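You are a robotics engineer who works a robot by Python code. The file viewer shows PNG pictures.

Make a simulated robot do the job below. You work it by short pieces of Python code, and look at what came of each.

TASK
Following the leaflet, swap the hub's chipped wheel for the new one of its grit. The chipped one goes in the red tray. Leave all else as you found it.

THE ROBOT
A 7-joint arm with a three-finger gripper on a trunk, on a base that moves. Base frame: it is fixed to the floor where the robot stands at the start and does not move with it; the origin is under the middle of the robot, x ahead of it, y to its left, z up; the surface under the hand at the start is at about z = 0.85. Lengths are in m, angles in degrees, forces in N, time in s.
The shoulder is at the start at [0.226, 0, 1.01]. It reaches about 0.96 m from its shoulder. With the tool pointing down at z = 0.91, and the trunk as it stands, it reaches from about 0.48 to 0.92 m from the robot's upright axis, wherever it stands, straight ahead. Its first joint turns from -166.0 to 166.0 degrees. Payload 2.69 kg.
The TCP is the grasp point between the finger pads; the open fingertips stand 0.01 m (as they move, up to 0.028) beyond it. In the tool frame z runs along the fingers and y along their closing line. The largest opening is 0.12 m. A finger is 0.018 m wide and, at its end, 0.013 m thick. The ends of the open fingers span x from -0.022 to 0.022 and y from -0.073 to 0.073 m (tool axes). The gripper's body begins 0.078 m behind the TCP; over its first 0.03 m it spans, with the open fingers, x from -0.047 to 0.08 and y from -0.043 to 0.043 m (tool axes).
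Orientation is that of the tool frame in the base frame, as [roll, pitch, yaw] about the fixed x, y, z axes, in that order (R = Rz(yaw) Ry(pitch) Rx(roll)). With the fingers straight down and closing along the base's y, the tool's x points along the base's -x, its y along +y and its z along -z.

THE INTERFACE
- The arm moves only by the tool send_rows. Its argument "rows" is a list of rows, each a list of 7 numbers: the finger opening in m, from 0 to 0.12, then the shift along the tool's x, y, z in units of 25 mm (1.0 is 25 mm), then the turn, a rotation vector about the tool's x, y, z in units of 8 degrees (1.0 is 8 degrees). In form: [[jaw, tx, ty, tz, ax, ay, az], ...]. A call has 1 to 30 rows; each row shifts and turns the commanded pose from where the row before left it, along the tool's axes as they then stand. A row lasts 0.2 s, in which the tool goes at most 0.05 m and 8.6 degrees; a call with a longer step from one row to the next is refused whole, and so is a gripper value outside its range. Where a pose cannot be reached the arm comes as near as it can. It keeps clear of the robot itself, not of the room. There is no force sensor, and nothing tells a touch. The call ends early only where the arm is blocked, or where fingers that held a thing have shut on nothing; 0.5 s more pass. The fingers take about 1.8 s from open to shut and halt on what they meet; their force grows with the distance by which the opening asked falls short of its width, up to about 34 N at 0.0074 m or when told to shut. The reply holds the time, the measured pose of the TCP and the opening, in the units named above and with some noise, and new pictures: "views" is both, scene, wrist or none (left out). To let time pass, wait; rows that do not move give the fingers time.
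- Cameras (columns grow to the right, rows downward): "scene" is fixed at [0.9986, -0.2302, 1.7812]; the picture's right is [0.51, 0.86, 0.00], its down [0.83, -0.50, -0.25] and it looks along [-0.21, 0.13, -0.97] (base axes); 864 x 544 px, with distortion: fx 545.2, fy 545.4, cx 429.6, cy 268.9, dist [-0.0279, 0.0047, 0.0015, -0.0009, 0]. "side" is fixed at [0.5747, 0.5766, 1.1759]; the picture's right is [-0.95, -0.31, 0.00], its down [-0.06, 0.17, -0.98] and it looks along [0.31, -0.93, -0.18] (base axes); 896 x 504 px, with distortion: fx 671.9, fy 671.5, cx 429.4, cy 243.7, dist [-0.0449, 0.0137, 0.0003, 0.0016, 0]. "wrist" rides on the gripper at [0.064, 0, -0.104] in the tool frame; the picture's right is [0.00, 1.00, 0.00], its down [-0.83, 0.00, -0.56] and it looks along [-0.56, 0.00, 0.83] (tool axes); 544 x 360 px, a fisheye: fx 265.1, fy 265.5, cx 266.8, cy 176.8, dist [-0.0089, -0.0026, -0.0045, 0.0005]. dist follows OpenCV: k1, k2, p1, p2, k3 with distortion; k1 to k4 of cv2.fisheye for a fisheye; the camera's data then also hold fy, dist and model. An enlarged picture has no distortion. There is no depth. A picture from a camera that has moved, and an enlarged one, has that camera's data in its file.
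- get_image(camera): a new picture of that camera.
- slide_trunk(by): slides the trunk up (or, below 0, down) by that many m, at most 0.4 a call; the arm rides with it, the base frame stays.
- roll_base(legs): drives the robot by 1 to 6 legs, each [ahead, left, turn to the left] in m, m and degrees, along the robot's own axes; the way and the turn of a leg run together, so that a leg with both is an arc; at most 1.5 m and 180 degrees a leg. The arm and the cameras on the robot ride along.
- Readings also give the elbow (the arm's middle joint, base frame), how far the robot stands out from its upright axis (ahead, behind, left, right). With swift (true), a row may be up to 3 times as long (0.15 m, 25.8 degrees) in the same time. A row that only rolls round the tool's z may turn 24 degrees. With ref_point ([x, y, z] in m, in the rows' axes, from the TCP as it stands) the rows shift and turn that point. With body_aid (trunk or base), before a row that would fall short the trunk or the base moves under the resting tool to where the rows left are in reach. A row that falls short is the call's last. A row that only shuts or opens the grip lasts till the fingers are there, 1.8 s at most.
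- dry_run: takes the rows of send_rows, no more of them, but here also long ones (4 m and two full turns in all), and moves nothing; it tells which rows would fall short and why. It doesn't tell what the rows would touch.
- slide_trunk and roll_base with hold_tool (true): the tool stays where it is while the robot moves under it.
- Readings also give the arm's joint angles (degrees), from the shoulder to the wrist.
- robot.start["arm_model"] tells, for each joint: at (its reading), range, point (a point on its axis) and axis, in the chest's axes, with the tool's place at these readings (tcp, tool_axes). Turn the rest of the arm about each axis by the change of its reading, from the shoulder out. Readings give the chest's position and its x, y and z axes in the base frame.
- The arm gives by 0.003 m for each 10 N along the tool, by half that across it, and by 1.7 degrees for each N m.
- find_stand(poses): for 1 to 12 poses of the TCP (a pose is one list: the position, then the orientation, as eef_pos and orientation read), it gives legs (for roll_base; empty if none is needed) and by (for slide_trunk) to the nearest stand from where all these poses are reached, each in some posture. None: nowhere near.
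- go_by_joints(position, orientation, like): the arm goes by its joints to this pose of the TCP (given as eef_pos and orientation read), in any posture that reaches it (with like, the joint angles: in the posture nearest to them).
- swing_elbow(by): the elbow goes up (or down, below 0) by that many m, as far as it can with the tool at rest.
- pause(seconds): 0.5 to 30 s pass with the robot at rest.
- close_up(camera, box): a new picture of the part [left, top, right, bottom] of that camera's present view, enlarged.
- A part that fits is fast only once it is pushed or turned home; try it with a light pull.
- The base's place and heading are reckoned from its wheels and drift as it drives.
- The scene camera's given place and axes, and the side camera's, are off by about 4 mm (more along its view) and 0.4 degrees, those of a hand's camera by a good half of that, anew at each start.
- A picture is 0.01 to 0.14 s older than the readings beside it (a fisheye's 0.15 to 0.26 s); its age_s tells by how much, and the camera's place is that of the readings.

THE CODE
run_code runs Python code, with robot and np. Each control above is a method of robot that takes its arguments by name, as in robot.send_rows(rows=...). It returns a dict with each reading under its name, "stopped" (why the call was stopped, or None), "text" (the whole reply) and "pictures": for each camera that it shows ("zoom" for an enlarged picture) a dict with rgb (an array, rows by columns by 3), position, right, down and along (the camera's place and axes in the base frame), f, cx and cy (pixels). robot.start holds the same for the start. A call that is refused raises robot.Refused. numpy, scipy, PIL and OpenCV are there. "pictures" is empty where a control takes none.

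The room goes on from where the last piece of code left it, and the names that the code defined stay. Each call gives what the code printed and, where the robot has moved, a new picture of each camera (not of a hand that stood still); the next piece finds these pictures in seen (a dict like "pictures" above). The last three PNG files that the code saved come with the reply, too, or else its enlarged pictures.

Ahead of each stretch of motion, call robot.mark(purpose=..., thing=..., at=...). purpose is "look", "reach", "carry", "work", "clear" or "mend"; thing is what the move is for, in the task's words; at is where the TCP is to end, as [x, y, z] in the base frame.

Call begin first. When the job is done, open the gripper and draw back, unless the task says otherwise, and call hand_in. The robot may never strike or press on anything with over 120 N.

Request:
begin()

```text
The code runs in /workdir/runs/start0.
time_s: 0.0
eef_pos: [0.566, 0.0409, 1.0622]
orientation: [-179.9, -0.1, -180.0]
opening: 0.1199
joint angles: [56.5, 109.6, -54.5, 114.8, -55.2, 110.9, -108.7]
elbow: [0.4367, -0.2602, 1.1504]
trunk travel left (down, up): [-0.587, 0.026]
robot x, y, heading: [-0.0008, 0.0006, 0.0]
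stands out: [0.614, 0.306, 0.306, 0.328]
chest position: [0.126, -0.0014, 1.0101]
chest axes: [[1.0, 0.0, 0.0], [0.0, 1.0, 0.0], [0.0, 0.0, 1.0]]
at 0 s; pictures: scene, wrist, side
```

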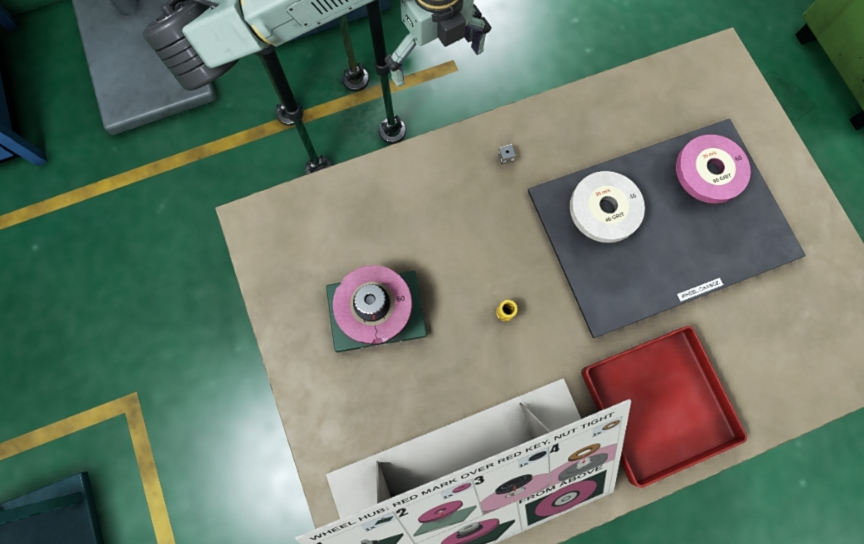

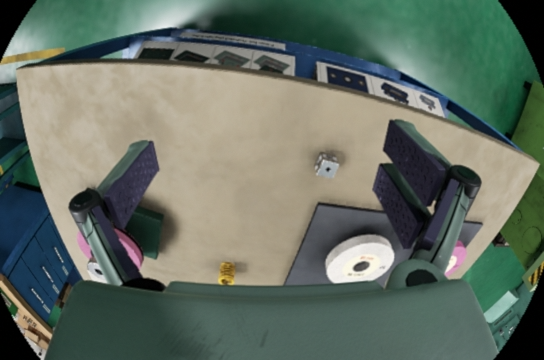

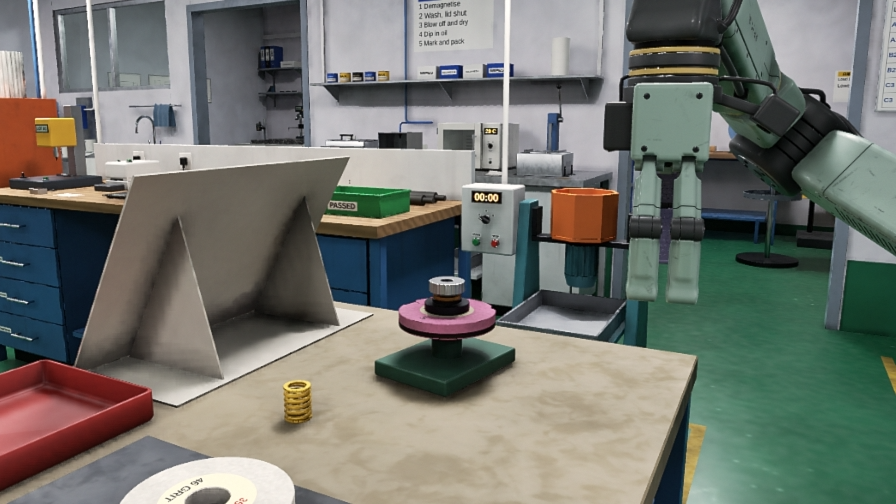

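```python
from PIL import Image
import cv2
def sv(p,name):
    Image.fromarray(p['rgb']).save(name)
print(robot.start.keys())
print(robot.start['arm_model'])
r=robot.close_up(camera='scene',box=[290,390,640,544]); sv(r['pictures']['zoom'],'a.png'); print(r['text'])
r=robot.close_up(camera='scene',box=[310,250,440,360]); sv(r['pictures']['zoom'],'b.png')
r=robot.close_up(camera='side',box=[365,265,530,400]); sv(r['pictures']['zoom'],'c.png')
print({k:v for k,v in r['pictures']['zoom'].items() if k!='rgb'})
```

```text
dict_keys(['stopped', 'text', 'time_s', 'eef_pos', 'orientation', 'opening', 'joint angles', 'elbow', 'trunk travel left (down, up)', 'robot x, y, heading', 'stands out', 'chest position', 'chest axes', 'pictures', 'arm_model'])
{'at': [56.46, 109.57, -54.45, 114.78, -55.15, 110.9, -108.74], 'range': [[-164.0, 164.0], [-66.0, 124.0], [-147.0, 147.0], [2.0, 147.0], [-164.0, 164.0], [-115.0, 115.0], [-172.0, 172.0]], 'point': [[0.1, 0.0, 0.1], [0.1, 0.0, 0.0], [0.1562, -0.0848, 0.0362], [0.3076, -0.2611, 0.1399], [0.3672, -0.1753, 0.1999], [0.4406, 0.0413, 0.2873], [0.4406, 0.0413, 0.2173]], 'axis': [[0.0, 0.0, -1.0], [-0.8335, -0.5526, 0.0], [0.5207, -0.7853, 0.335], [-0.6352, -0.0941, 0.7666], [0.2998, 0.8847, 0.3569], [-0.9471, 0.3209, 0.0], [0.0001, 0.0002, -1.0]], 'slides': [False, False, False, False, False, False, False], 'tcp': [0.4406, 0.0413, 0.0519], 'tool_axes': [[-1.0, -0.0003, -0.0001], [-0.0003, 1.0, 0.0002], [0.0001, 0.0002, -1.0]]}
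2.45 times; it has an f, cx and cy of its own
{'position': array([0.5747, 0.5766, 1.1759]), 'right': array([-0.9499, -0.3126,  0.    ]), 'down': array([-0.0561,  0.1705, -0.9838]), 'along': array([ 0.3075, -0.9345, -0.1795]), 'f': 2506.1, 'cx': 380.6, 'cy': -79.5, 'age_s': 0.097}
at 0 s; pictures: a.png, b.png, c.png
```

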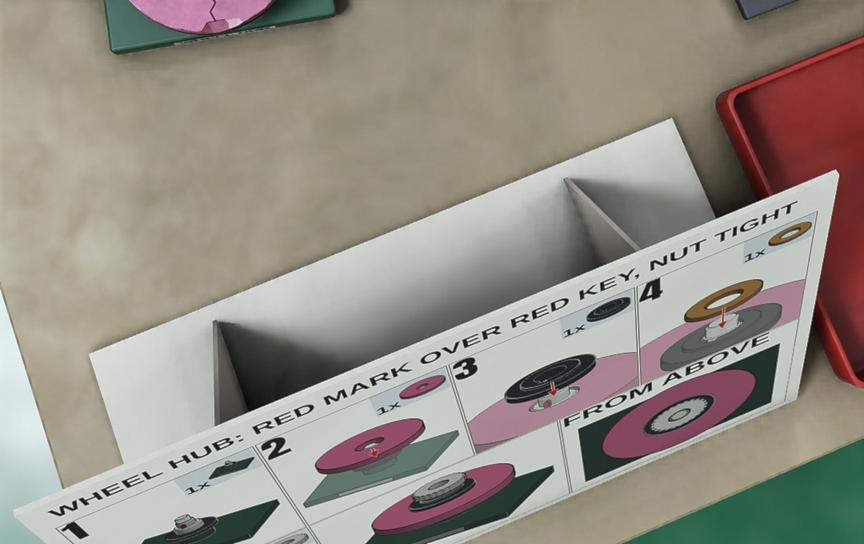

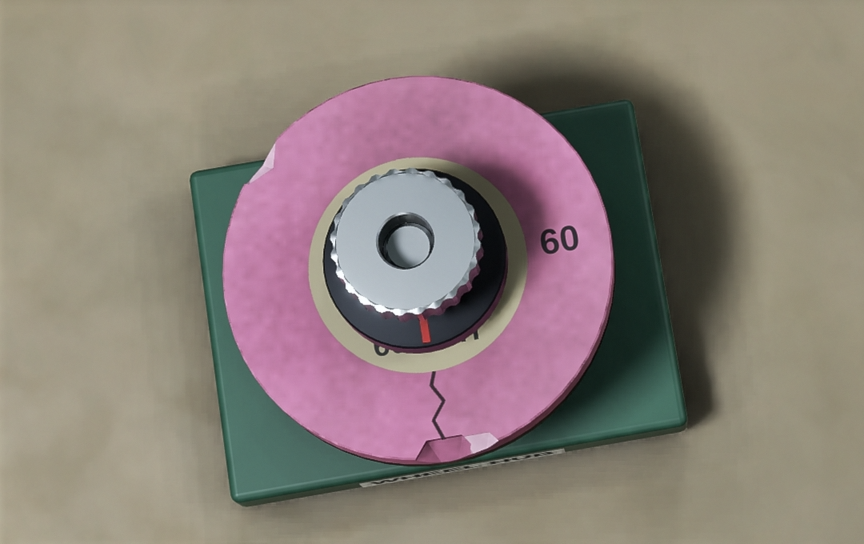

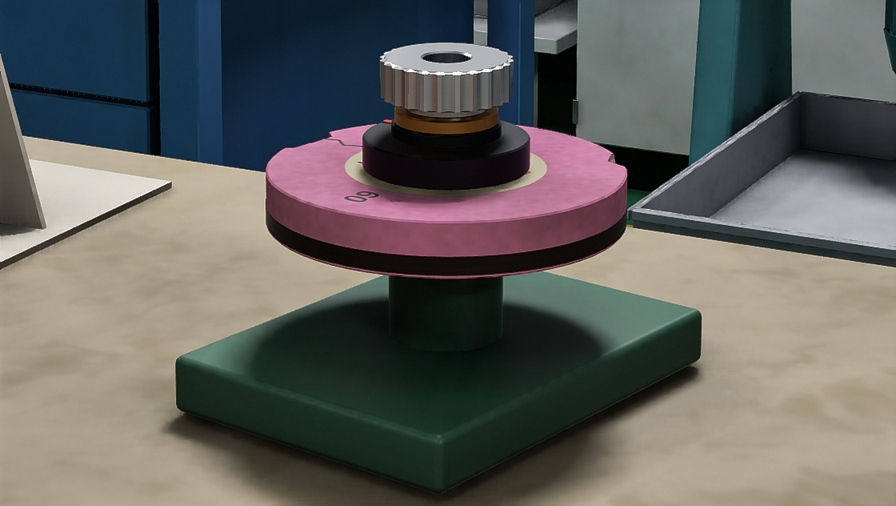

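```python
r=robot.close_up(camera='scene',box=[290,465,430,544]); sv(r['pictures']['zoom'],'a.png'); print(r['text'])
r=robot.close_up(camera='scene',box=[400,455,540,544]); sv(r['pictures']['zoom'],'b.png')
r=robot.close_up(camera='scene',box=[480,410,640,530]); sv(r['pictures']['zoom'],'c.png')
```

```text
6.13 times; it has an f, cx and cy of its own
at 0 s; pictures: a.png, b.png, c.png
```

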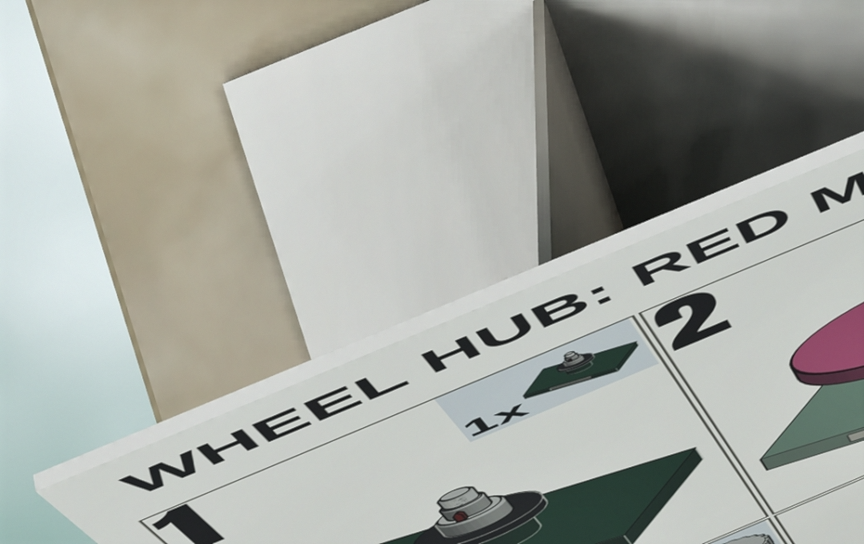

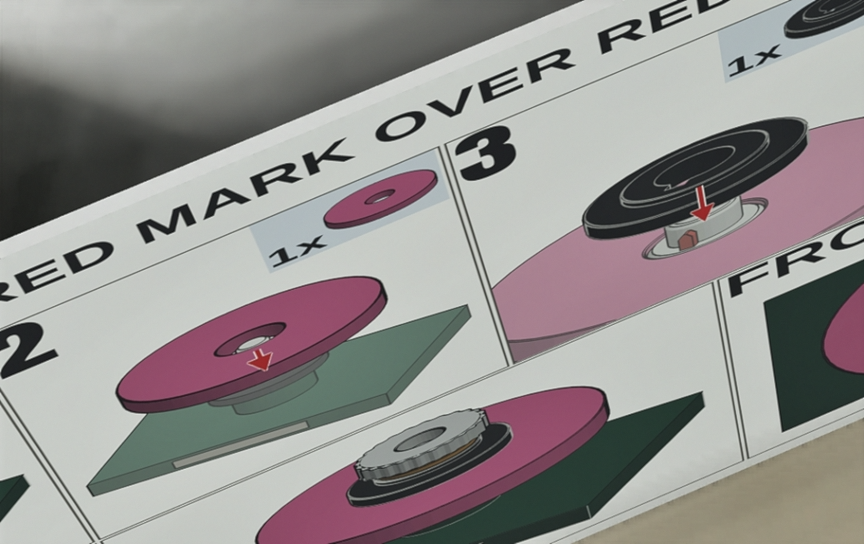

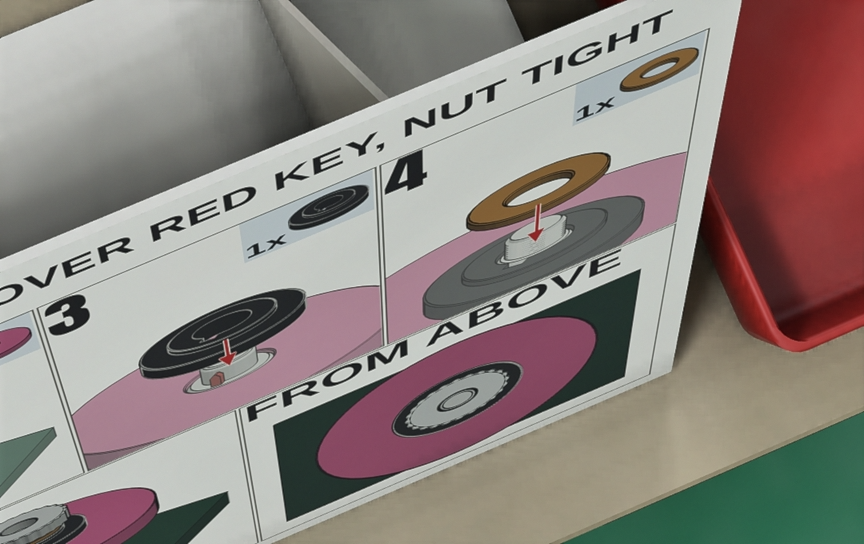

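```python
Z={}
def zoom(cam,box,name):
    r=robot.close_up(camera=cam,box=box); p=r['pictures']['zoom']; Z[name]=p; sv(p,name+'.png'); return p
zoom('scene',[650,120,780,215],'new')
zoom('scene',[550,160,680,255],'white')
zoom('side',[390,268,505,345],'hubside')
```

```text
at 0 s; pictures: new.png, white.png, hubside.png
```

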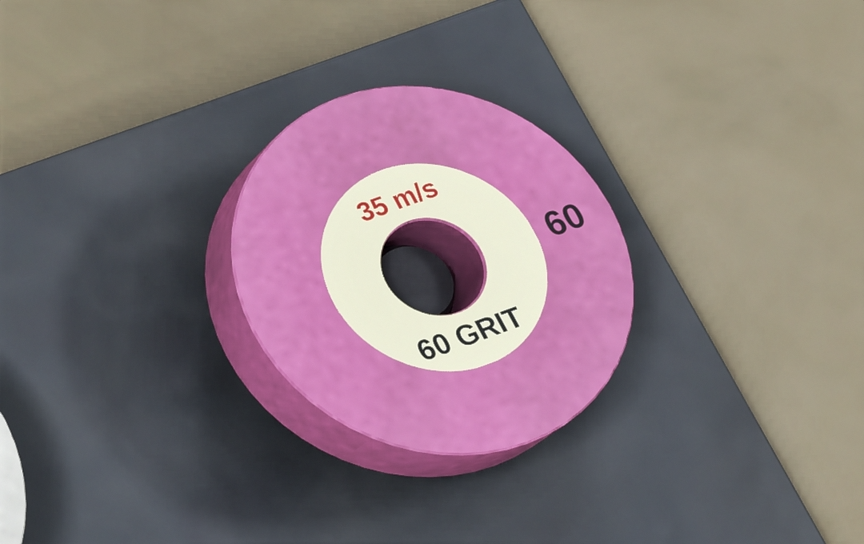

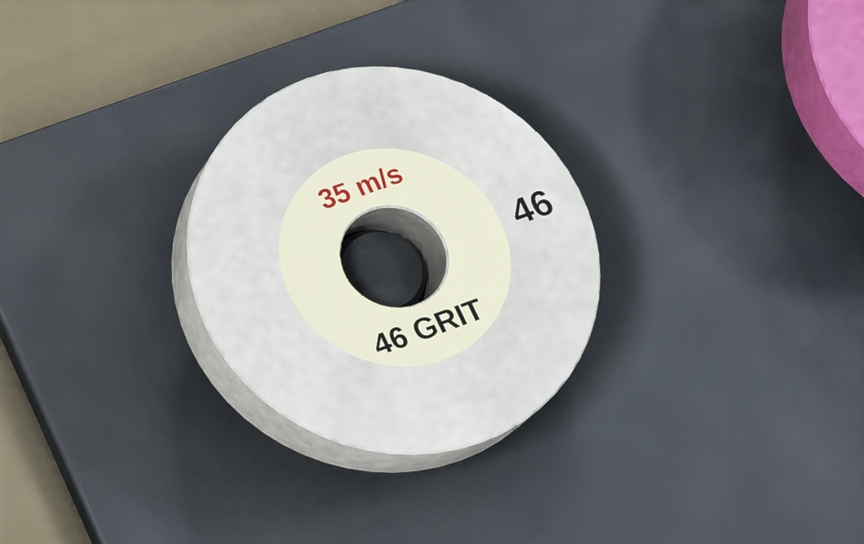

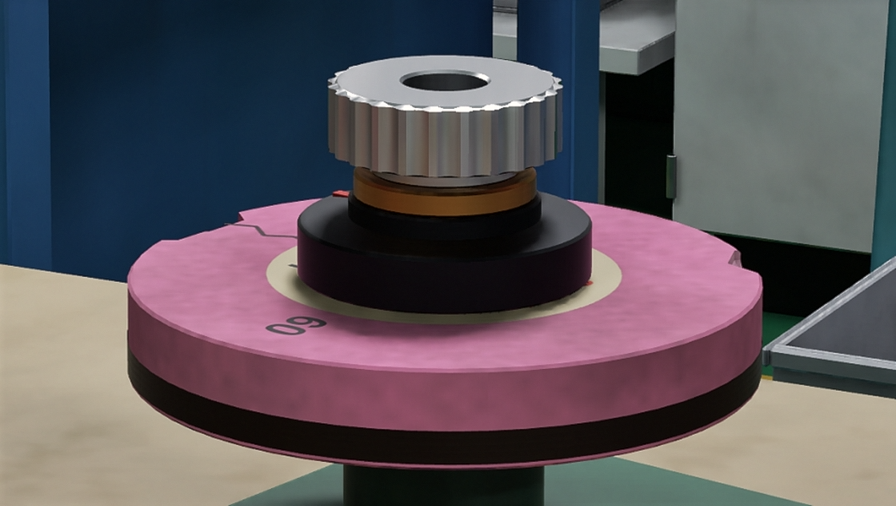

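```python
from scipy.optimize import least_squares
from scipy.spatial.transform import Rotation as Rot
def ray(p,u,v):
    d=np.array(p['along'])+np.array(p['right'])*(u-p['cx'])/p['f']+np.array(p['down'])*(v-p['cy'])/p['f']
    return np.array(p['position']),d/np.linalg.norm(d)
def proj(p,X):
    X=np.atleast_2d(X)-np.array(p['position'])
    z=X@np.array(p['along'])
    return np.stack([p['cx']+p['f']*(X@np.array(p['right']))/z,p['cy']+p['f']*(X@np.array(p['down']))/z],1)
def atz(p,u,v,z):
    o,d=ray(p,u,v); return o+d*(z-o[2])/d[2]
def tri(*obs):
    A=np.zeros((3,3));b=np.zeros(3)
    rs=[ray(*o) for o in obs]
    for o,d in rs:
        M=np.eye(3)-np.outer(d,d);A+=M;b+=M@o
    X=np.linalg.solve(A,b)
    return X,[float(np.linalg.norm(np.cross(X-o,d))) for o,d in rs]
np.set_printoptions(precision=4,suppress=True)
hs=Z['hubside']
ht=zoom('scene',[310,250,440,360],'hubtop')
hw=zoom('side',[365,265,530,400],'hubwide')
print('nut top',tri((ht,405,241),(hs,446,81)))
print('base corner near',tri((ht,632,101),(hw,441,437)))
print('base corner',tri((ht,686,422),(hw,177,360)))
print('base corner',tri((ht,191,174),(hw,701,310)))
print('60',tri((ht,559,240),(hs,296,325)))
zoom('side',[100,430,320,504],'whiteside')
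```

```text
nut top (array([ 0.8157, -0.2267,  0.975 ]), [0.0006157292338960077, 0.0006157292338959156])
base corner near (array([ 0.79  , -0.1347,  0.8757]), [0.001147681982794822, 0.001147681982794746])
base corner (array([ 0.8958, -0.1754,  0.8747]), [0.00045408866212950206, 0.0004540886621295714])
base corner (array([ 0.7351, -0.2779,  0.8761]), [0.0005539818691829653, 0.0005539818691831714])
60 (array([ 0.8321, -0.1841,  0.9362]), [0.0003830408050133854, 0.0003830408050135602])
at 0 s; pictures: hubtop.png, hubwide.png, whiteside.png
```

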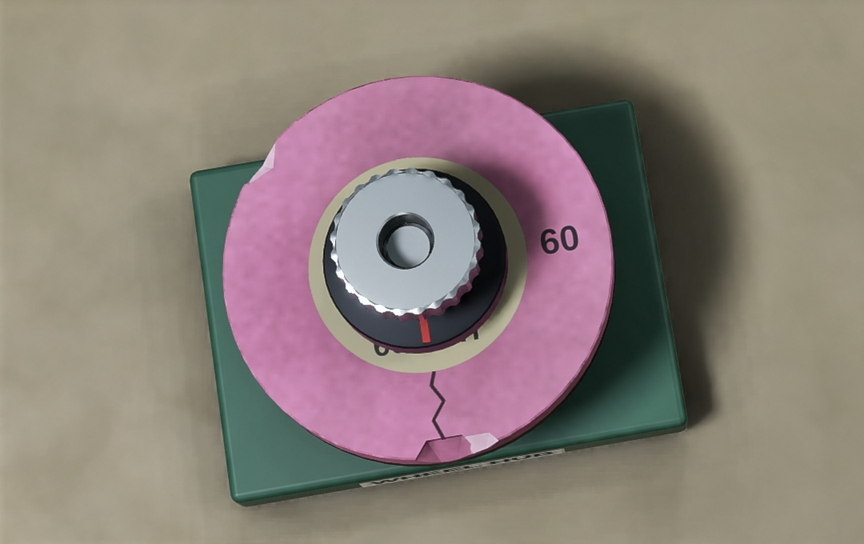

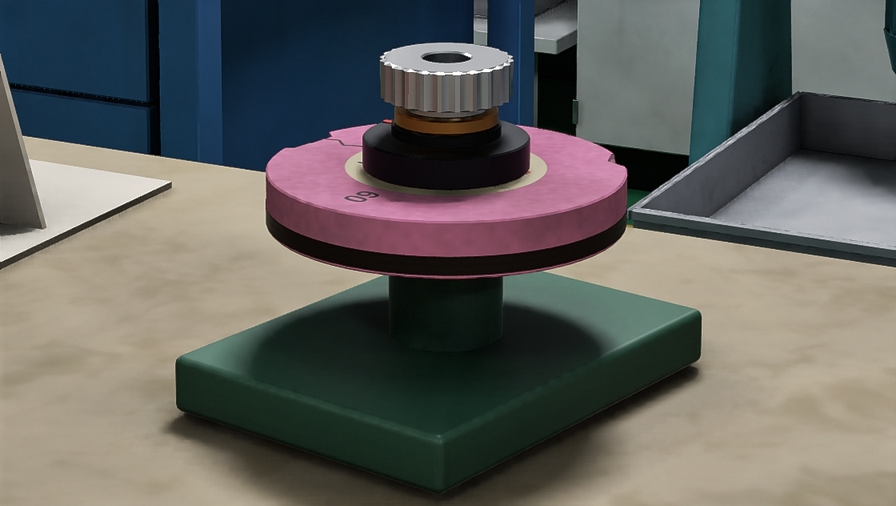

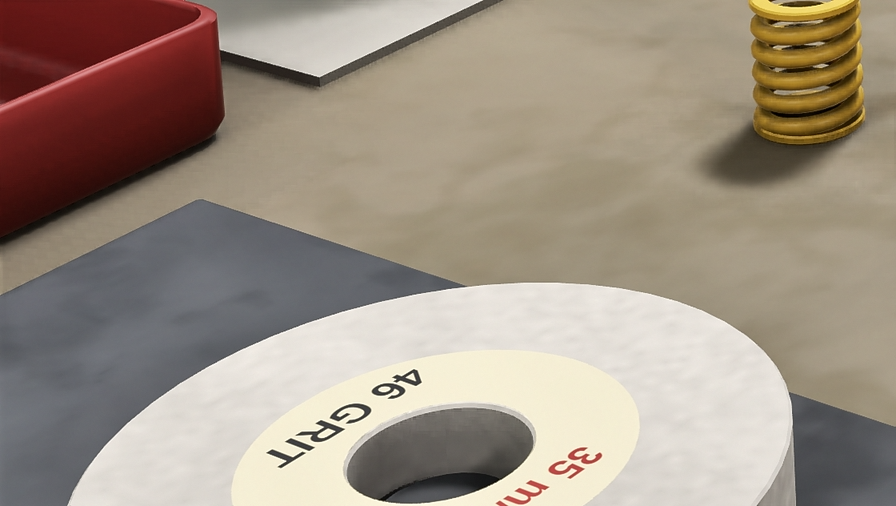

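```python
ws=Z['whiteside']; wt=Z['white']; nw=Z['new']
print('white centre',tri((wt,394.5,256),(ws,440,455)))
print('white 46',tri((wt,391,340),(ws,397,380)))
C=np.array([0.8157,-0.2267])
cam=np.array(hs['position'])
def prof(p,u,v,C=C):
    # point on plane through axis perpendicular to view direction
    o,d=ray(p,u,v); n=np.r_[C-o[:2],0]; n/=np.linalg.norm(n)
    X=o+d*((np.r_[C,0]-o)@n)/(d@n)
    t=np.cross(n,[0,0,1]); return round(float((X[:2]-C)@t[:2]),4),round(float(X[2]),4)
def front(p,u,v,r,C=C):
    o,d=ray(p,u,v); n=np.r_[C-o[:2],0]; n/=np.linalg.norm(n)
    X=o+d*((np.r_[C,0]-o)@n-r)/(d@n); return round(float(X[2]),4)
for nm,u,v in [('nut L',328,88),('nut R',563,88),('nut Lb',329,148),('wash L',354,172),('wash R',537,172),('boss L',349,198),('boss R',541,198),('fl L',298,222),('fl R',592,222),('fl Lb',298,272),('wh L',127,280),('wh R',763,280),('wh Lb',128,365)]:
    print(nm,prof(hs,u,v))
for nm,v,r in [('nut top',108,.021),('nut bot',178,.022),('nut collar bot',187,.015),('wash top',195,.0175),('wash bot',215,.0175),('boss bot',241,.0185),('fl top',257,.028),('fl bot',313,.028),('wh top',369,.061),('wh bot',468,.061)]:
    print(nm,front(hs,446,v,r))
print('base bottom',atz(hw,441,492,0.85), [front(hw,441,v,0,np.array([0.79,-0.1347])) for v in (437,488,494)])
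sc=robot.start['pictures']['scene']
print({k:v for k,v in sc.items() if k!='rgb'})
zoom('scene',[570,315,760,500],'tray')
zoom('scene',[470,280,620,370],'spring')
zoom('scene',[330,272,412,326],'nuttop')
```

```text
white centre (array([0.8675, 0.2065, 0.9054]), [0.00031851854880310615, 0.0003185185488031805])
white 46 (array([0.8892, 0.1894, 0.9069]), [1.6012312093203574e-05, 1.6012312092996295e-05])
nut L (-0.0224, 0.9736)
nut R (0.0235, 0.9739)
nut Lb (-0.0222, 0.9615)
wash L (-0.0173, 0.9567)
wash R (0.0186, 0.9569)
boss L (-0.0183, 0.9514)
boss R (0.0194, 0.9517)
fl L (-0.0283, 0.9465)
fl R (0.0294, 0.9469)
fl Lb (-0.0284, 0.9363)
wh L (-0.0622, 0.9344)
wh R (0.0632, 0.9354)
wh Lb (-0.0621, 0.917)
nut top 0.9749
nut bot 0.9614
nut collar bot 0.9578
wash top 0.9568
wash bot 0.9529
boss bot 0.948
fl top 0.9475
fl bot 0.9364
wh top 0.9355
wh bot 0.9166
base bottom [ 0.794  -0.1522  0.85  ] [0.876, 0.859, 0.857]
{'position': array([ 0.9986, -0.2302,  1.7812]), 'right': array([0.5135, 0.8581, 0.    ]), 'down': array([ 0.8317, -0.4977, -0.2461]), 'along': array([-0.2112,  0.1264, -0.9692]), 'f': 545.2, 'cx': 429.6, 'cy': 268.9, 'fy': 545.4, 'dist': array([-0.0279,  0.0047,  0.0015, -0.0009,  0.    ]), 'model': 'radial', 'age_s': 0.077}
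at 0 s; pictures: tray.png, spring.png, nuttop.png
```

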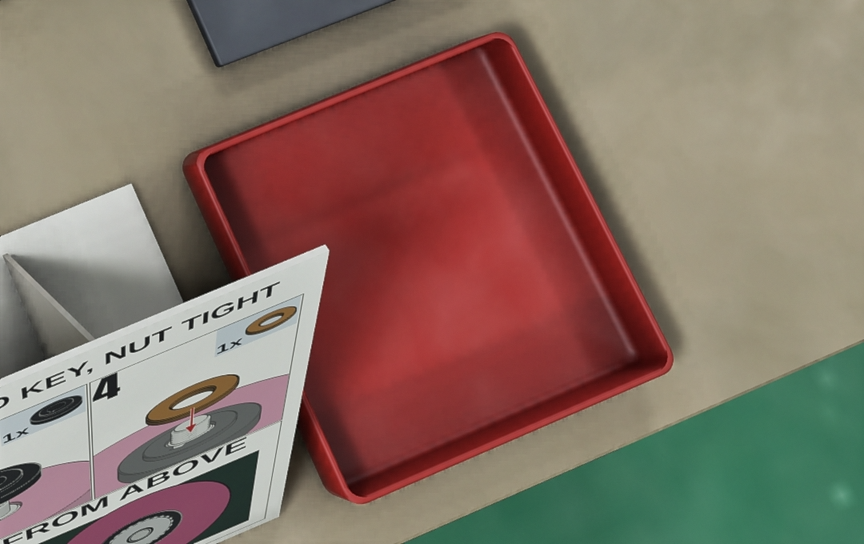

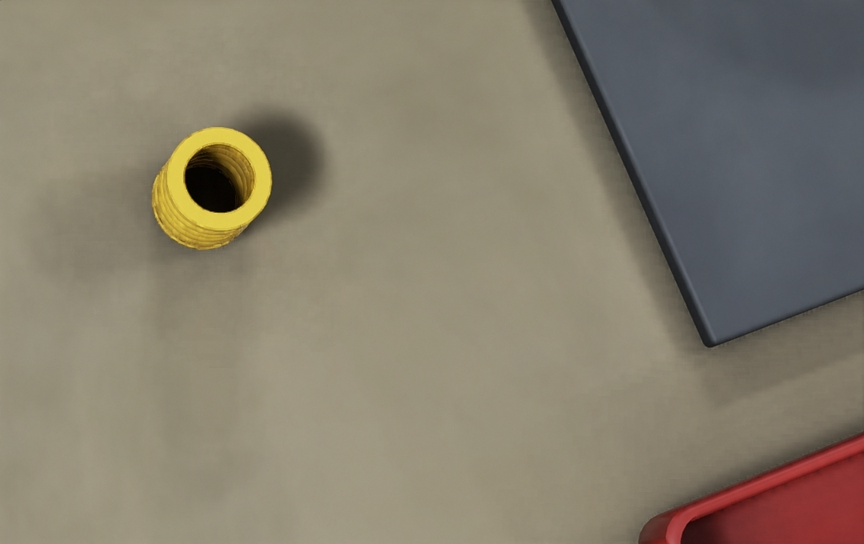

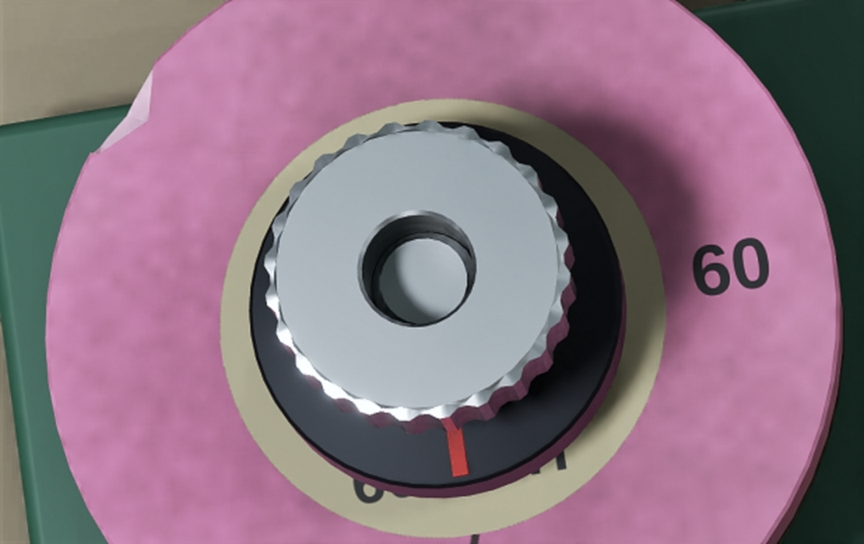

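```python
def undist(p,u,v):
    K=np.array([[p['f'],0,p['cx']],[0,p['fy'],p['cy']],[0,0,1]])
    pt=np.array([[[u,v]]],float)
    if p['model']=='radial': n=cv2.undistortPoints(pt,K,np.array(p['dist']))[0,0]
    else: n=cv2.fisheye.undistortPoints(pt,K,np.array(p['dist']))[0,0]
    return n
def ray(p,u,v):
    n=undist(p,u,v) if 'dist' in p else ((u-p['cx'])/p['f'],(v-p['cy'])/p['f'])
    d=np.array(p['along'])+np.array(p['right'])*n[0]+np.array(p['down'])*n[1]
    return np.array(p['position']),d/np.linalg.norm(d)
sd=robot.start['pictures']['side']; wr=robot.start['pictures']['wrist']
print({k:v for k,v in wr.items() if k!='rgb'})
print('table corner',tri((sc,216,208),(sd,696,356)), tri((sc,216,208),(wr,17,68)))
for nm,u,v in [('tc1',216,208),('tc2',733,28),('edge far',864,408),('edge far2',570,540),('edge left',864,240),('edge right',313,525),('mat1',529,189),('mat2',730,119),('mat3',805,256),('mat4',594,337),('block',507,155),('spring',505,312),('leaf base',327,474),('leaf base2',564,379)]:
    print(nm,atz(sc,u,v,0.857))
print('mat corner',tri((Z['spring'],711,343),(ws,201,200)))
print('leaf base corner',tri((Z['tray'],132,185),(ws,320,78)))
print('leaf top',tri((sc,630,400),(sd,133,177)),tri((sc,297,537),(sd,349,157)))
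print('tray corner',tri((Z['tray'],199,154),(ws,212,10)))
for u,v in [(197,152),(508,31),(675,368),(357,505)]: print('tray',atz(Z['tray'],u,v,0.895))
print('new centre',atz(nw,434,266,0.906), [np.linalg.norm(atz(nw,u,v,0.906)-atz(nw,434,266,0.906)) for u,v in [(634,290),(231,245),(410,86),(460,455),(487,272),(381,260)]])
print('white', [np.linalg.norm(atz(wt,u,v,0.906)-atz(wt,394.5,256,0.906)) for u,v in [(600,272),(187,245),(380,66),(410,455),(449,260),(340,252)]])
zoom('side',[560,130,780,320],'grip')
zoom('scene',[370,0,510,100],'grip2')
zoom('wrist',[280,130,500,300],'wr1')
```

```text
{'position': array([0.5028, 0.0417, 1.1645]), 'right': array([-0.0044,  1.    ,  0.0006]), 'down': array([0.8311, 0.0034, 0.5561]), 'along': array([ 0.5561,  0.003 , -0.8311]), 'f': 265.1, 'cx': 266.8, 'cy': 176.8, 'fy': 265.5, 'dist': array([-0.0089, -0.0026, -0.0045,  0.0005]), 'model': 'fisheye', 'age_s': 0.21}
table corner (array([ 0.4995, -0.383 ,  0.8544]), [0.0003539131568862015, 0.0003539131568862409]) (array([ 0.4971, -0.3833,  0.8415]), [0.003863407789365046, 0.003863407789364976])
tc1 [ 0.5013 -0.3825  0.857 ]
tc2 [0.6816 0.6693 0.857 ]
edge far [1.3755 0.3915 0.857 ]
edge far2 [ 1.2848 -0.1454  0.857 ]
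edge left [1.1534 0.5923 0.857 ]
edge right [ 1.0589 -0.4794  0.857 ]
mat1 [0.7613 0.1228 0.857 ]
mat2 [0.838  0.5333 0.857 ]
mat3 [1.1205 0.4782 0.857 ]
mat4 [1.0432 0.069  0.857 ]
block [0.6841 0.1252 0.857 ]
spring [ 0.9291 -0.0378  0.857 ]
leaf base [ 1.0034 -0.4244  0.857 ]
leaf base2 [ 1.0748 -0.0144  0.857 ]
mat corner (array([1.0438, 0.0671, 0.8616]), [0.0006679712718907513, 0.0006679712718911079])
leaf base corner (array([ 1.0742, -0.0143,  0.8558]), [8.437638490181769e-05, 8.437638490209142e-05])
leaf top (array([ 1.1152, -0.0205,  1.1163]), [0.000897064683631607, 0.0008970646836315462]) (array([ 1.0439, -0.4301,  1.1187]), [0.00027109735785535644, 0.00027109735785576817])
tray corner (array([1.0776, 0.0202, 0.8895]), [0.0011125097330309877, 0.0011125097330306438])
tray [1.0747 0.0176 0.895 ]
tray [1.1095 0.2068 0.895 ]
tray [1.3    0.1718 0.895 ]
tray [ 1.2681 -0.0153  0.895 ]
new centre [0.9062 0.4119 0.906 ] [np.float64(0.061509050618487146), np.float64(0.0626861022442992), np.float64(0.06162948290918072), np.float64(0.06265662244101394), np.float64(0.016325770151756375), np.float64(0.016342900749551654)]
white [np.float64(0.061682070047222794), np.float64(0.06244370575455906), np.float64(0.06195269526645093), np.float64(0.06278169830919732), np.float64(0.0163751671832256), np.float64(0.01638627907429505)]
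at 0 s; pictures: grip.png, grip2.png, wr1.png
```

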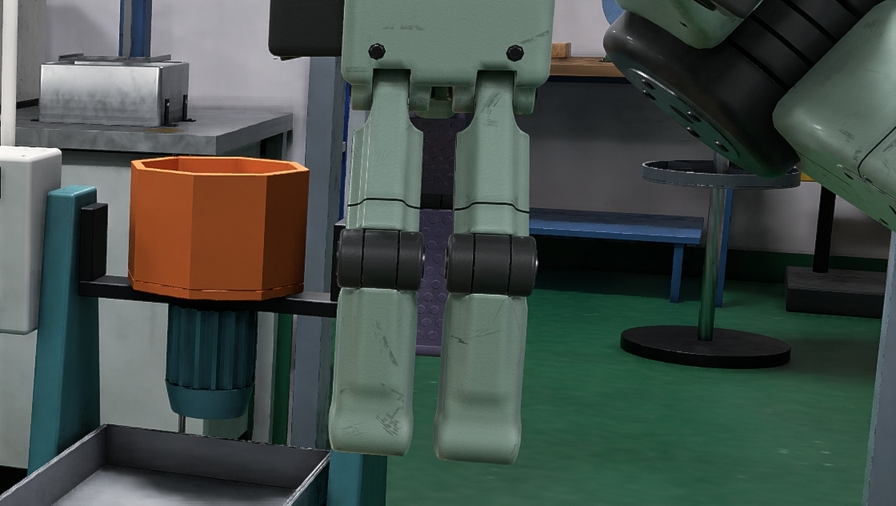

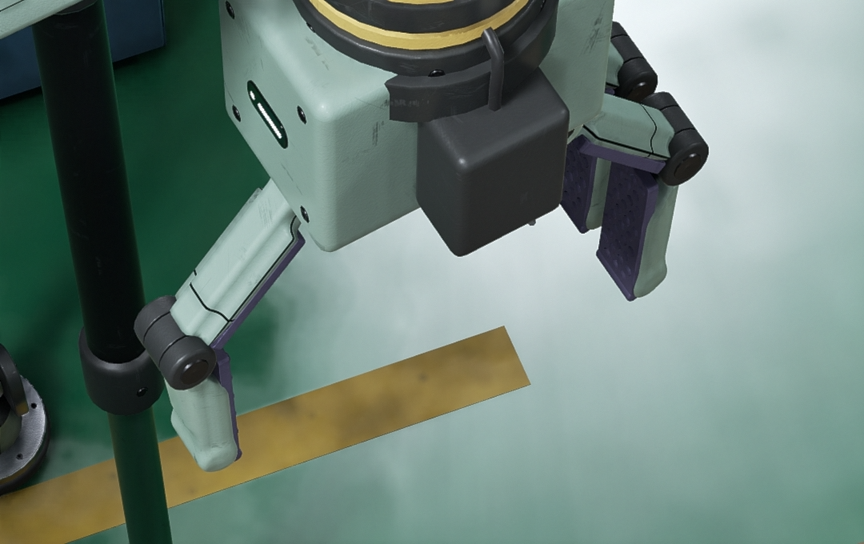

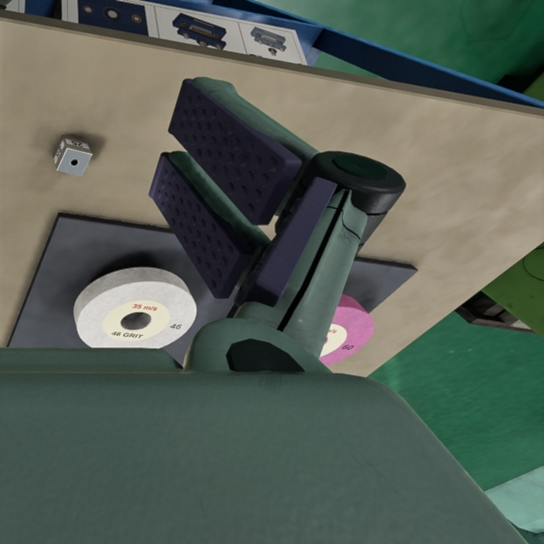

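```python
am=robot.start['arm_model']
Q0=np.array(am['at']);RNG=np.array(am['range']);PT=np.array(am['point']);AX=np.array(am['axis']);AX/=np.linalg.norm(AX,axis=1)[:,None]
def fk(q,chest=np.array([0.126,-0.0014,1.0101])):
    R=np.eye(3);t=np.zeros(3);pts=[]
    for i in range(7):
        pts.append(R@PT[i]+t+chest)
        Ri=Rot.from_rotvec(AX[i]*np.radians(q[i]-Q0[i])).as_matrix()
        t=t+R@(PT[i]-Ri@PT[i]);R=R@Ri
    return R@np.array(am['tcp'])+t+chest,R@np.array(am['tool_axes']).T,np.array(pts)
print(fk(Q0))
def Rdown(yaw): # yaw 0 = start orientation
    return Rot.from_euler('z',yaw,degrees=True).as_matrix()@np.diag([-1.,1,-1])
def Rside(head,tilt,two_below=True):
    h,t=np.radians([head,tilt]); z=np.array([np.cos(h)*np.cos(t),np.sin(h)*np.cos(t),-np.sin(t)])
    up=np.array([np.cos(h)*np.sin(t),np.sin(h)*np.sin(t),np.cos(t)])
    y=-up if two_below else up
    return np.stack([np.cross(y,z),y,z],1)
def rpy(R): return Rot.from_matrix(R).as_euler('xyz',degrees=True)
def pose(p,R): return [float(x) for x in np.r_[p,rpy(R)]]
def hd(h): return np.array([np.cos(np.radians(h)),np.sin(np.radians(h)),0])
H=np.array([0.8157,-0.2267,0]);N=np.array([0.906,0.412,0]);T=np.array([1.188,0.095,0])
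poses=[pose(H+[0,0,0.98],Rdown(0)),pose(H+[0,0,1.04],Rdown(90)),pose(H-0.064*hd(-25)+[0,0,0.922],Rside(-25,0)),pose(H-0.12*hd(-25)+[0,0,0.922],Rside(-25,0)),pose(N-0.064*hd(20)+[0,0,0.9],Rside(20,10)),pose(T-0.04*hd(-10)+[0,0,0.91],Rside(-10,22)),pose(T-0.04*hd(-10)+[0,0,0.9],Rside(-10,45))]
print(robot.find_stand(poses=poses))
print(robot.find_stand(poses=poses[:5]))
for u,v in [(392,129),(356,77),(318,165),(288,113)]: print(atz(sc,u,v,0.02))
print(np.linalg.norm(PT[3]-PT[1]),np.linalg.norm(PT[5]-PT[3]))
zoom('scene',[130,0,520,245],'robot')
zoom('side',[560,0,896,320],'robot2')
```

```text
(array([0.5666, 0.0399, 1.062 ]), array([[-1.    , -0.0003,  0.0001],
       [-0.0003,  1.    ,  0.0002],
       [-0.0001,  0.0002, -1.    ]]), array([[ 0.226 , -0.0014,  1.1101],
       [ 0.226 , -0.0014,  1.0101],
       [ 0.2822, -0.0862,  1.0463],
       [ 0.4336, -0.2625,  1.15  ],
       [ 0.4932, -0.1767,  1.21  ],
       [ 0.5666,  0.0399,  1.2974],
       [ 0.5666,  0.0399,  1.2274]]))
{'stopped': None, 'text': 'legs: [[0.15, 0.225, 0.0], [0.0, 0.0, -15.0]]\nby: 0.0', 'legs': [[0.15, 0.225, 0.0], [0.0, 0.0, -15.0]], 'by': 0.0, 'pictures': {}}
{'stopped': None, 'text': 'legs: [[0.0, -0.075, 0.0]]\nby: 0.0', 'legs': [[0.0, -0.075, 0.0]], 'by': 0.0, 'pictures': {}}
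[0.103  0.1493 0.02  ]
[-0.1494  0.1415  0.02  ]
[ 0.0906 -0.1433  0.02  ]
[-0.1463 -0.1407  0.02  ]
0.3617222415058272 0.3617478679964818
at 0 s; pictures: scene, wrist, side, robot.png, robot2.png
```

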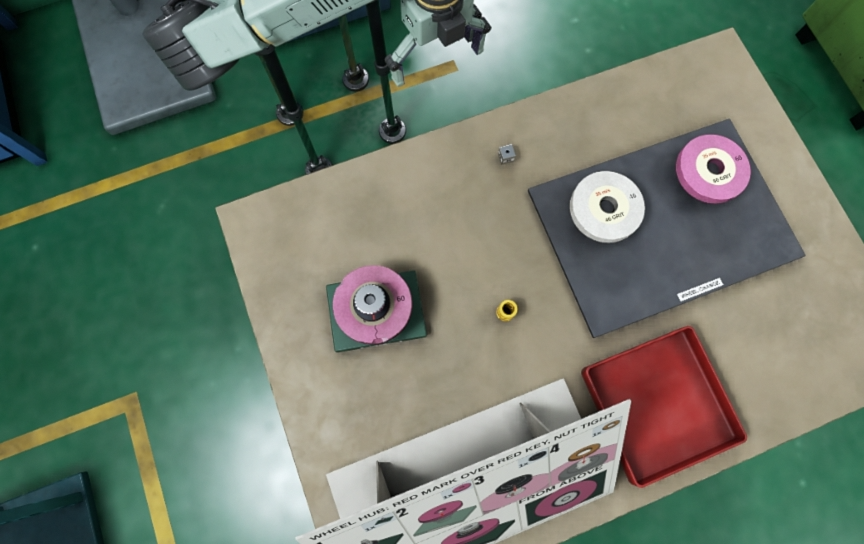

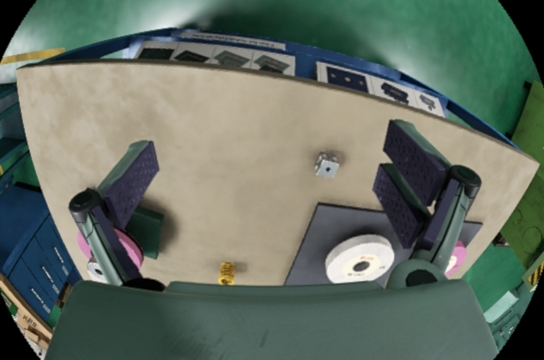

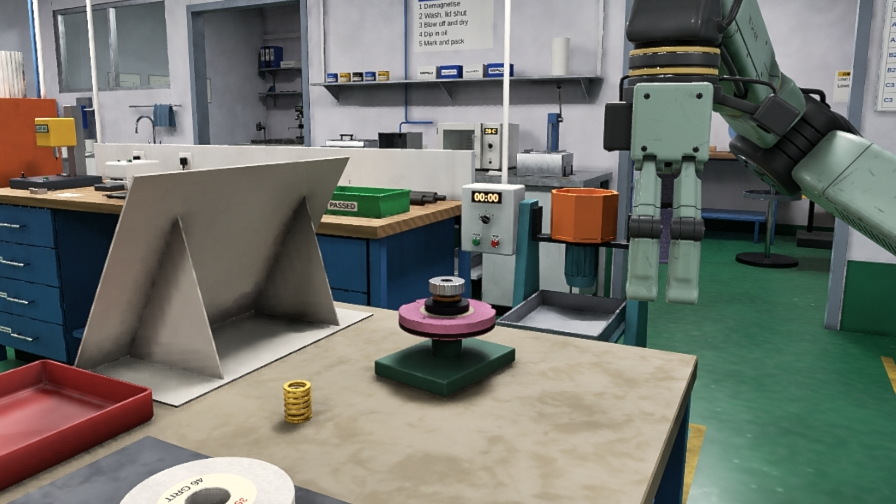

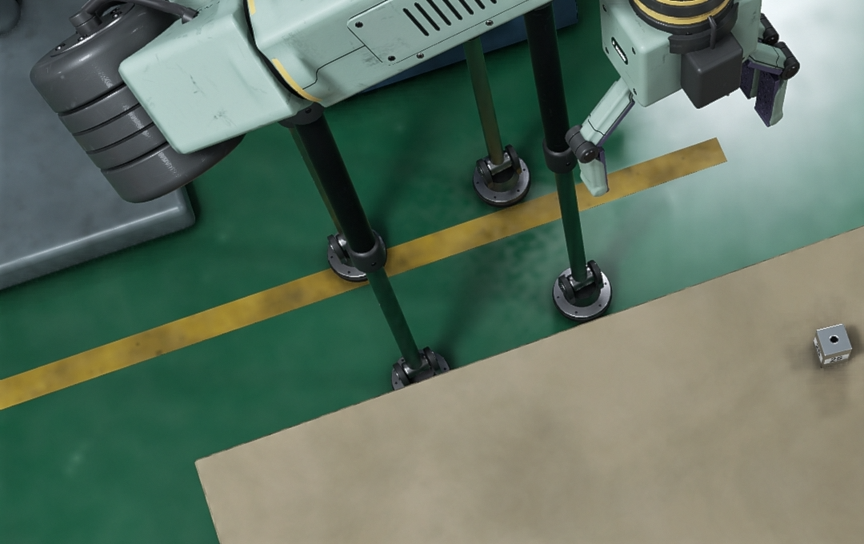

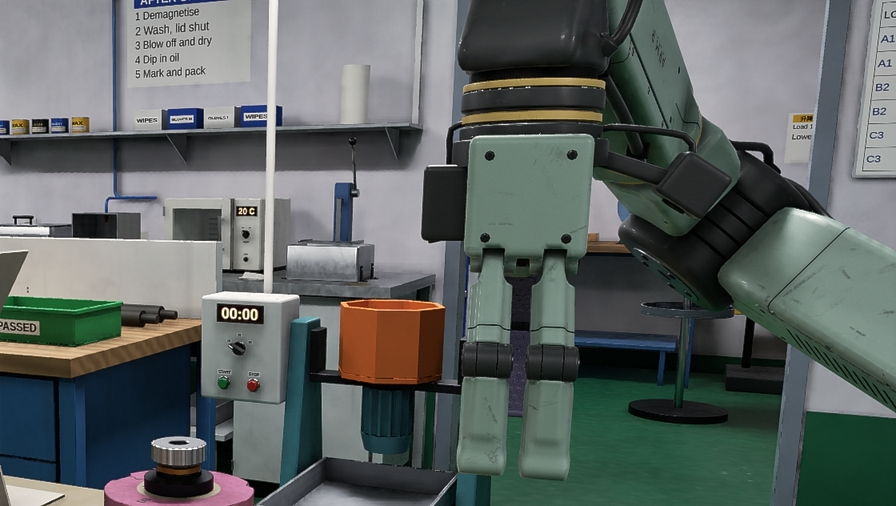

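```python
def rel_row(p0,R0,p1,R1,jaw):
    return [float(jaw)]+[float(x) for x in R0.T@(p1-p0)/0.025]+[float(x) for x in np.degrees(Rot.from_matrix(R0.T@R1).as_rotvec())/8]
def long_rows(p,R,wps,jaw=0.08):
    rows=[]
    for p1,R1 in wps:
        rows.append(rel_row(p,R,np.array(p1),R1,jaw));p,R=np.array(p1),R1
    return rows
P0=np.array(robot.start['eef_pos']);R0=Rot.from_euler('xyz',robot.start['orientation'],degrees=True).as_matrix()
for sh in ([0,0,0],[0.09,0.06,0],[0.12,0.12,0],[0.15,0.2,0]):
    sh=np.array(sh)
    print('shift',sh,[robot.find_stand(poses=[list(np.array(p)-np.r_[sh,0,0,0])])['legs'] for p in poses])
sh=np.array([0.10,0.10,0])
for tb in (True,False):
    wps=[(H+[0,0,1.05],Rdown(0)),(H+[0,0,0.98],Rdown(0)),(np.array([0.8,-0.04,0.98]),Rdown(0)),(np.array([0.8,-0.04,0.88]),Rdown(0)),(np.array([0.8,-0.04,0.95]),Rdown(0)),(H-0.11*hd(-40)+[0,0,0.922],Rside(-40,0,tb)),(H-0.064*hd(-40)+[0,0,0.922],Rside(-40,0,tb)),(H-0.064*hd(-40)+[0,0,1.0],Rside(-40,0,tb)),(np.array([0.9,0.1,1.0]),Rside(-10,10,tb)),(T-0.04*hd(-10)+[0,0,0.91],Rside(-10,22,tb)),(T-0.04*hd(-10)+[0,0,0.9],Rside(-10,45,tb)),(np.array([0.9,0.3,1.0]),Rside(10,20,tb)),(N-0.11*hd(20)+[0,0,0.9],Rside(20,10,tb))]
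    r=robot.dry_run(rows=long_rows(P0,R0,[(p-sh,R) for p,R in wps])); print(tb,r)
```

```text
shift [0 0 0] [[[0.075, -0.075, 0.0]], [[0.15, 0.0, 0.0]], [], [], [], [[0.15, 0.0, 0.0]], [[0.225, 0.0, 0.0]]]
shift [0.09 0.06 0.  ] [[[0.075, 0.0, 0.0]], [[0.075, 0.0, 0.0]], [], [[0.0, 0.075, 0.0]], [], [[0.075, 0.0, 0.0]], [[0.15, 0.0, 0.0]]]
shift [0.12 0.12 0.  ] [[[0.075, 0.0, 0.0]], [[0.075, -0.075, 0.0]], [], [[0.0, 0.075, 0.0]], [], [[0.075, 0.0, 0.0]], [[0.075, 0.0, 0.0]]]
shift [0.15 0.2  0.  ] [[[0.075, -0.075, 0.0]], [[0.075, -0.075, 0.0]], [], [], [], [], [[0.075, 0.0, 0.0]]]
True {'stopped': None, 'text': 'would fall short: row 1, 2, 6, 7, 8, 9, 11, 12, 13 (row 1: joint 6, 7 at its end (1 is at the shoulder); short by 0.028 m and 0.0 degrees; another posture of the arm reaches the last pose; with body_aid the robot looks for a place from which the rows are in reach)', 'would fall short': 'row 1, 2, 6, 7, 8, 9, 11, 12, 13 (row 1: joint 6, 7 at its end (1 is at the shoulder); short by 0.028 m and 0.0 degrees; another posture of the arm reaches the last pose; with body_aid the robot looks for a place from which the rows are in reach)', 'pictures': {}}
False {'stopped': None, 'text': 'would fall short: row 1, 2, 6, 7, 8, 9, 10, 11, 13 (row 1: joint 6, 7 at its end (1 is at the shoulder); short by 0.028 m and 0.0 degrees; another posture of the arm reaches the last pose; with body_aid the robot looks for a place from which the rows are in reach)', 'would fall short': 'row 1, 2, 6, 7, 8, 9, 10, 11, 13 (row 1: joint 6, 7 at its end (1 is at the shoulder); short by 0.028 m and 0.0 degrees; another posture of the arm reaches the last pose; with body_aid the robot looks for a place from which the rows are in reach)', 'pictures': {}}
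at 0 s; pictures: scene, wrist, side
```

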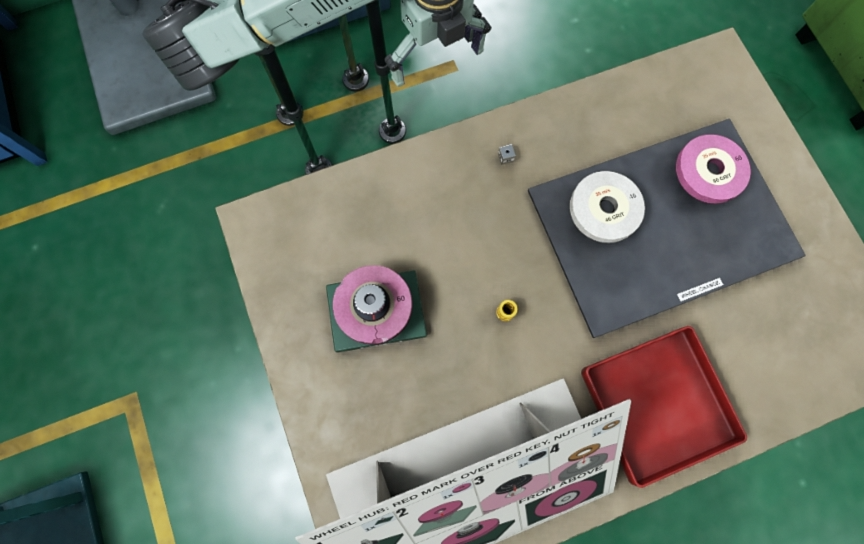

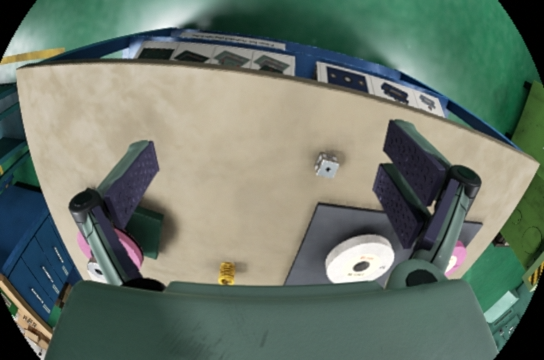

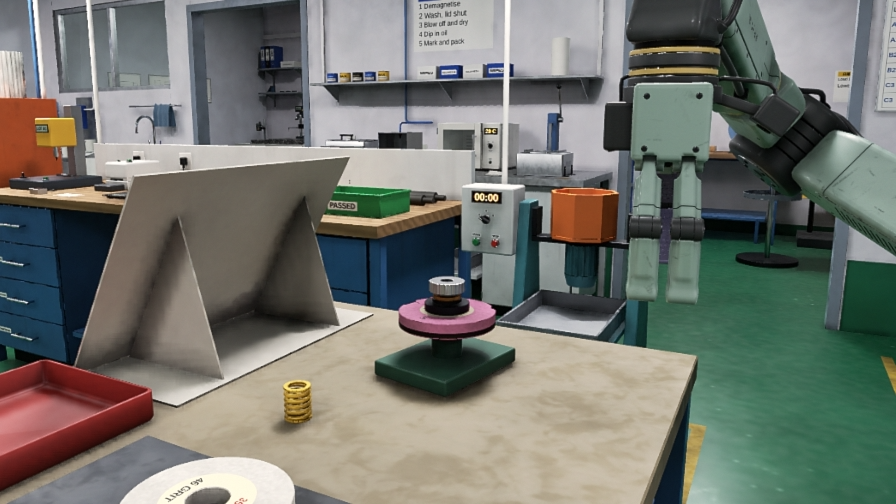

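```python
# zero-configuration model
def fkR(q):
    R=np.eye(3);out=[]
    for i in range(7):
        out.append(R@AX[i]);R=R@Rot.from_rotvec(AX[i]*np.radians(q[i]-Q0[i])).as_matrix()
    return np.array(out)
print(fk(np.zeros(7)),fkR(np.zeros(7)))
```

```text
(array([ 0.226 , -0.0014,  0.0547]), array([[-1.    , -0.    , -0.0001],
       [-0.    ,  1.    ,  0.0001],
       [ 0.0001,  0.0001, -1.    ]]), array([[ 0.226 , -0.0014,  1.1101],
       [ 0.226 , -0.0014,  1.0101],
       [ 0.226 , -0.0014,  0.9021],
       [ 0.2613, -0.0013,  0.6501],
       [ 0.2261, -0.0014,  0.5349],
       [ 0.226 , -0.0014,  0.2901],
       [ 0.226 , -0.0014,  0.2201]])) [[ 0.      0.     -1.    ]
 [ 0.0001 -1.      0.    ]
 [ 0.      0.     -1.    ]
 [ 0.0001 -1.     -0.    ]
 [-0.      0.0001 -1.    ]
 [ 0.0001 -1.     -0.    ]
 [-0.0001  0.0001 -1.    ]]
at 0 s; pictures: none, as the robot has not moved
```

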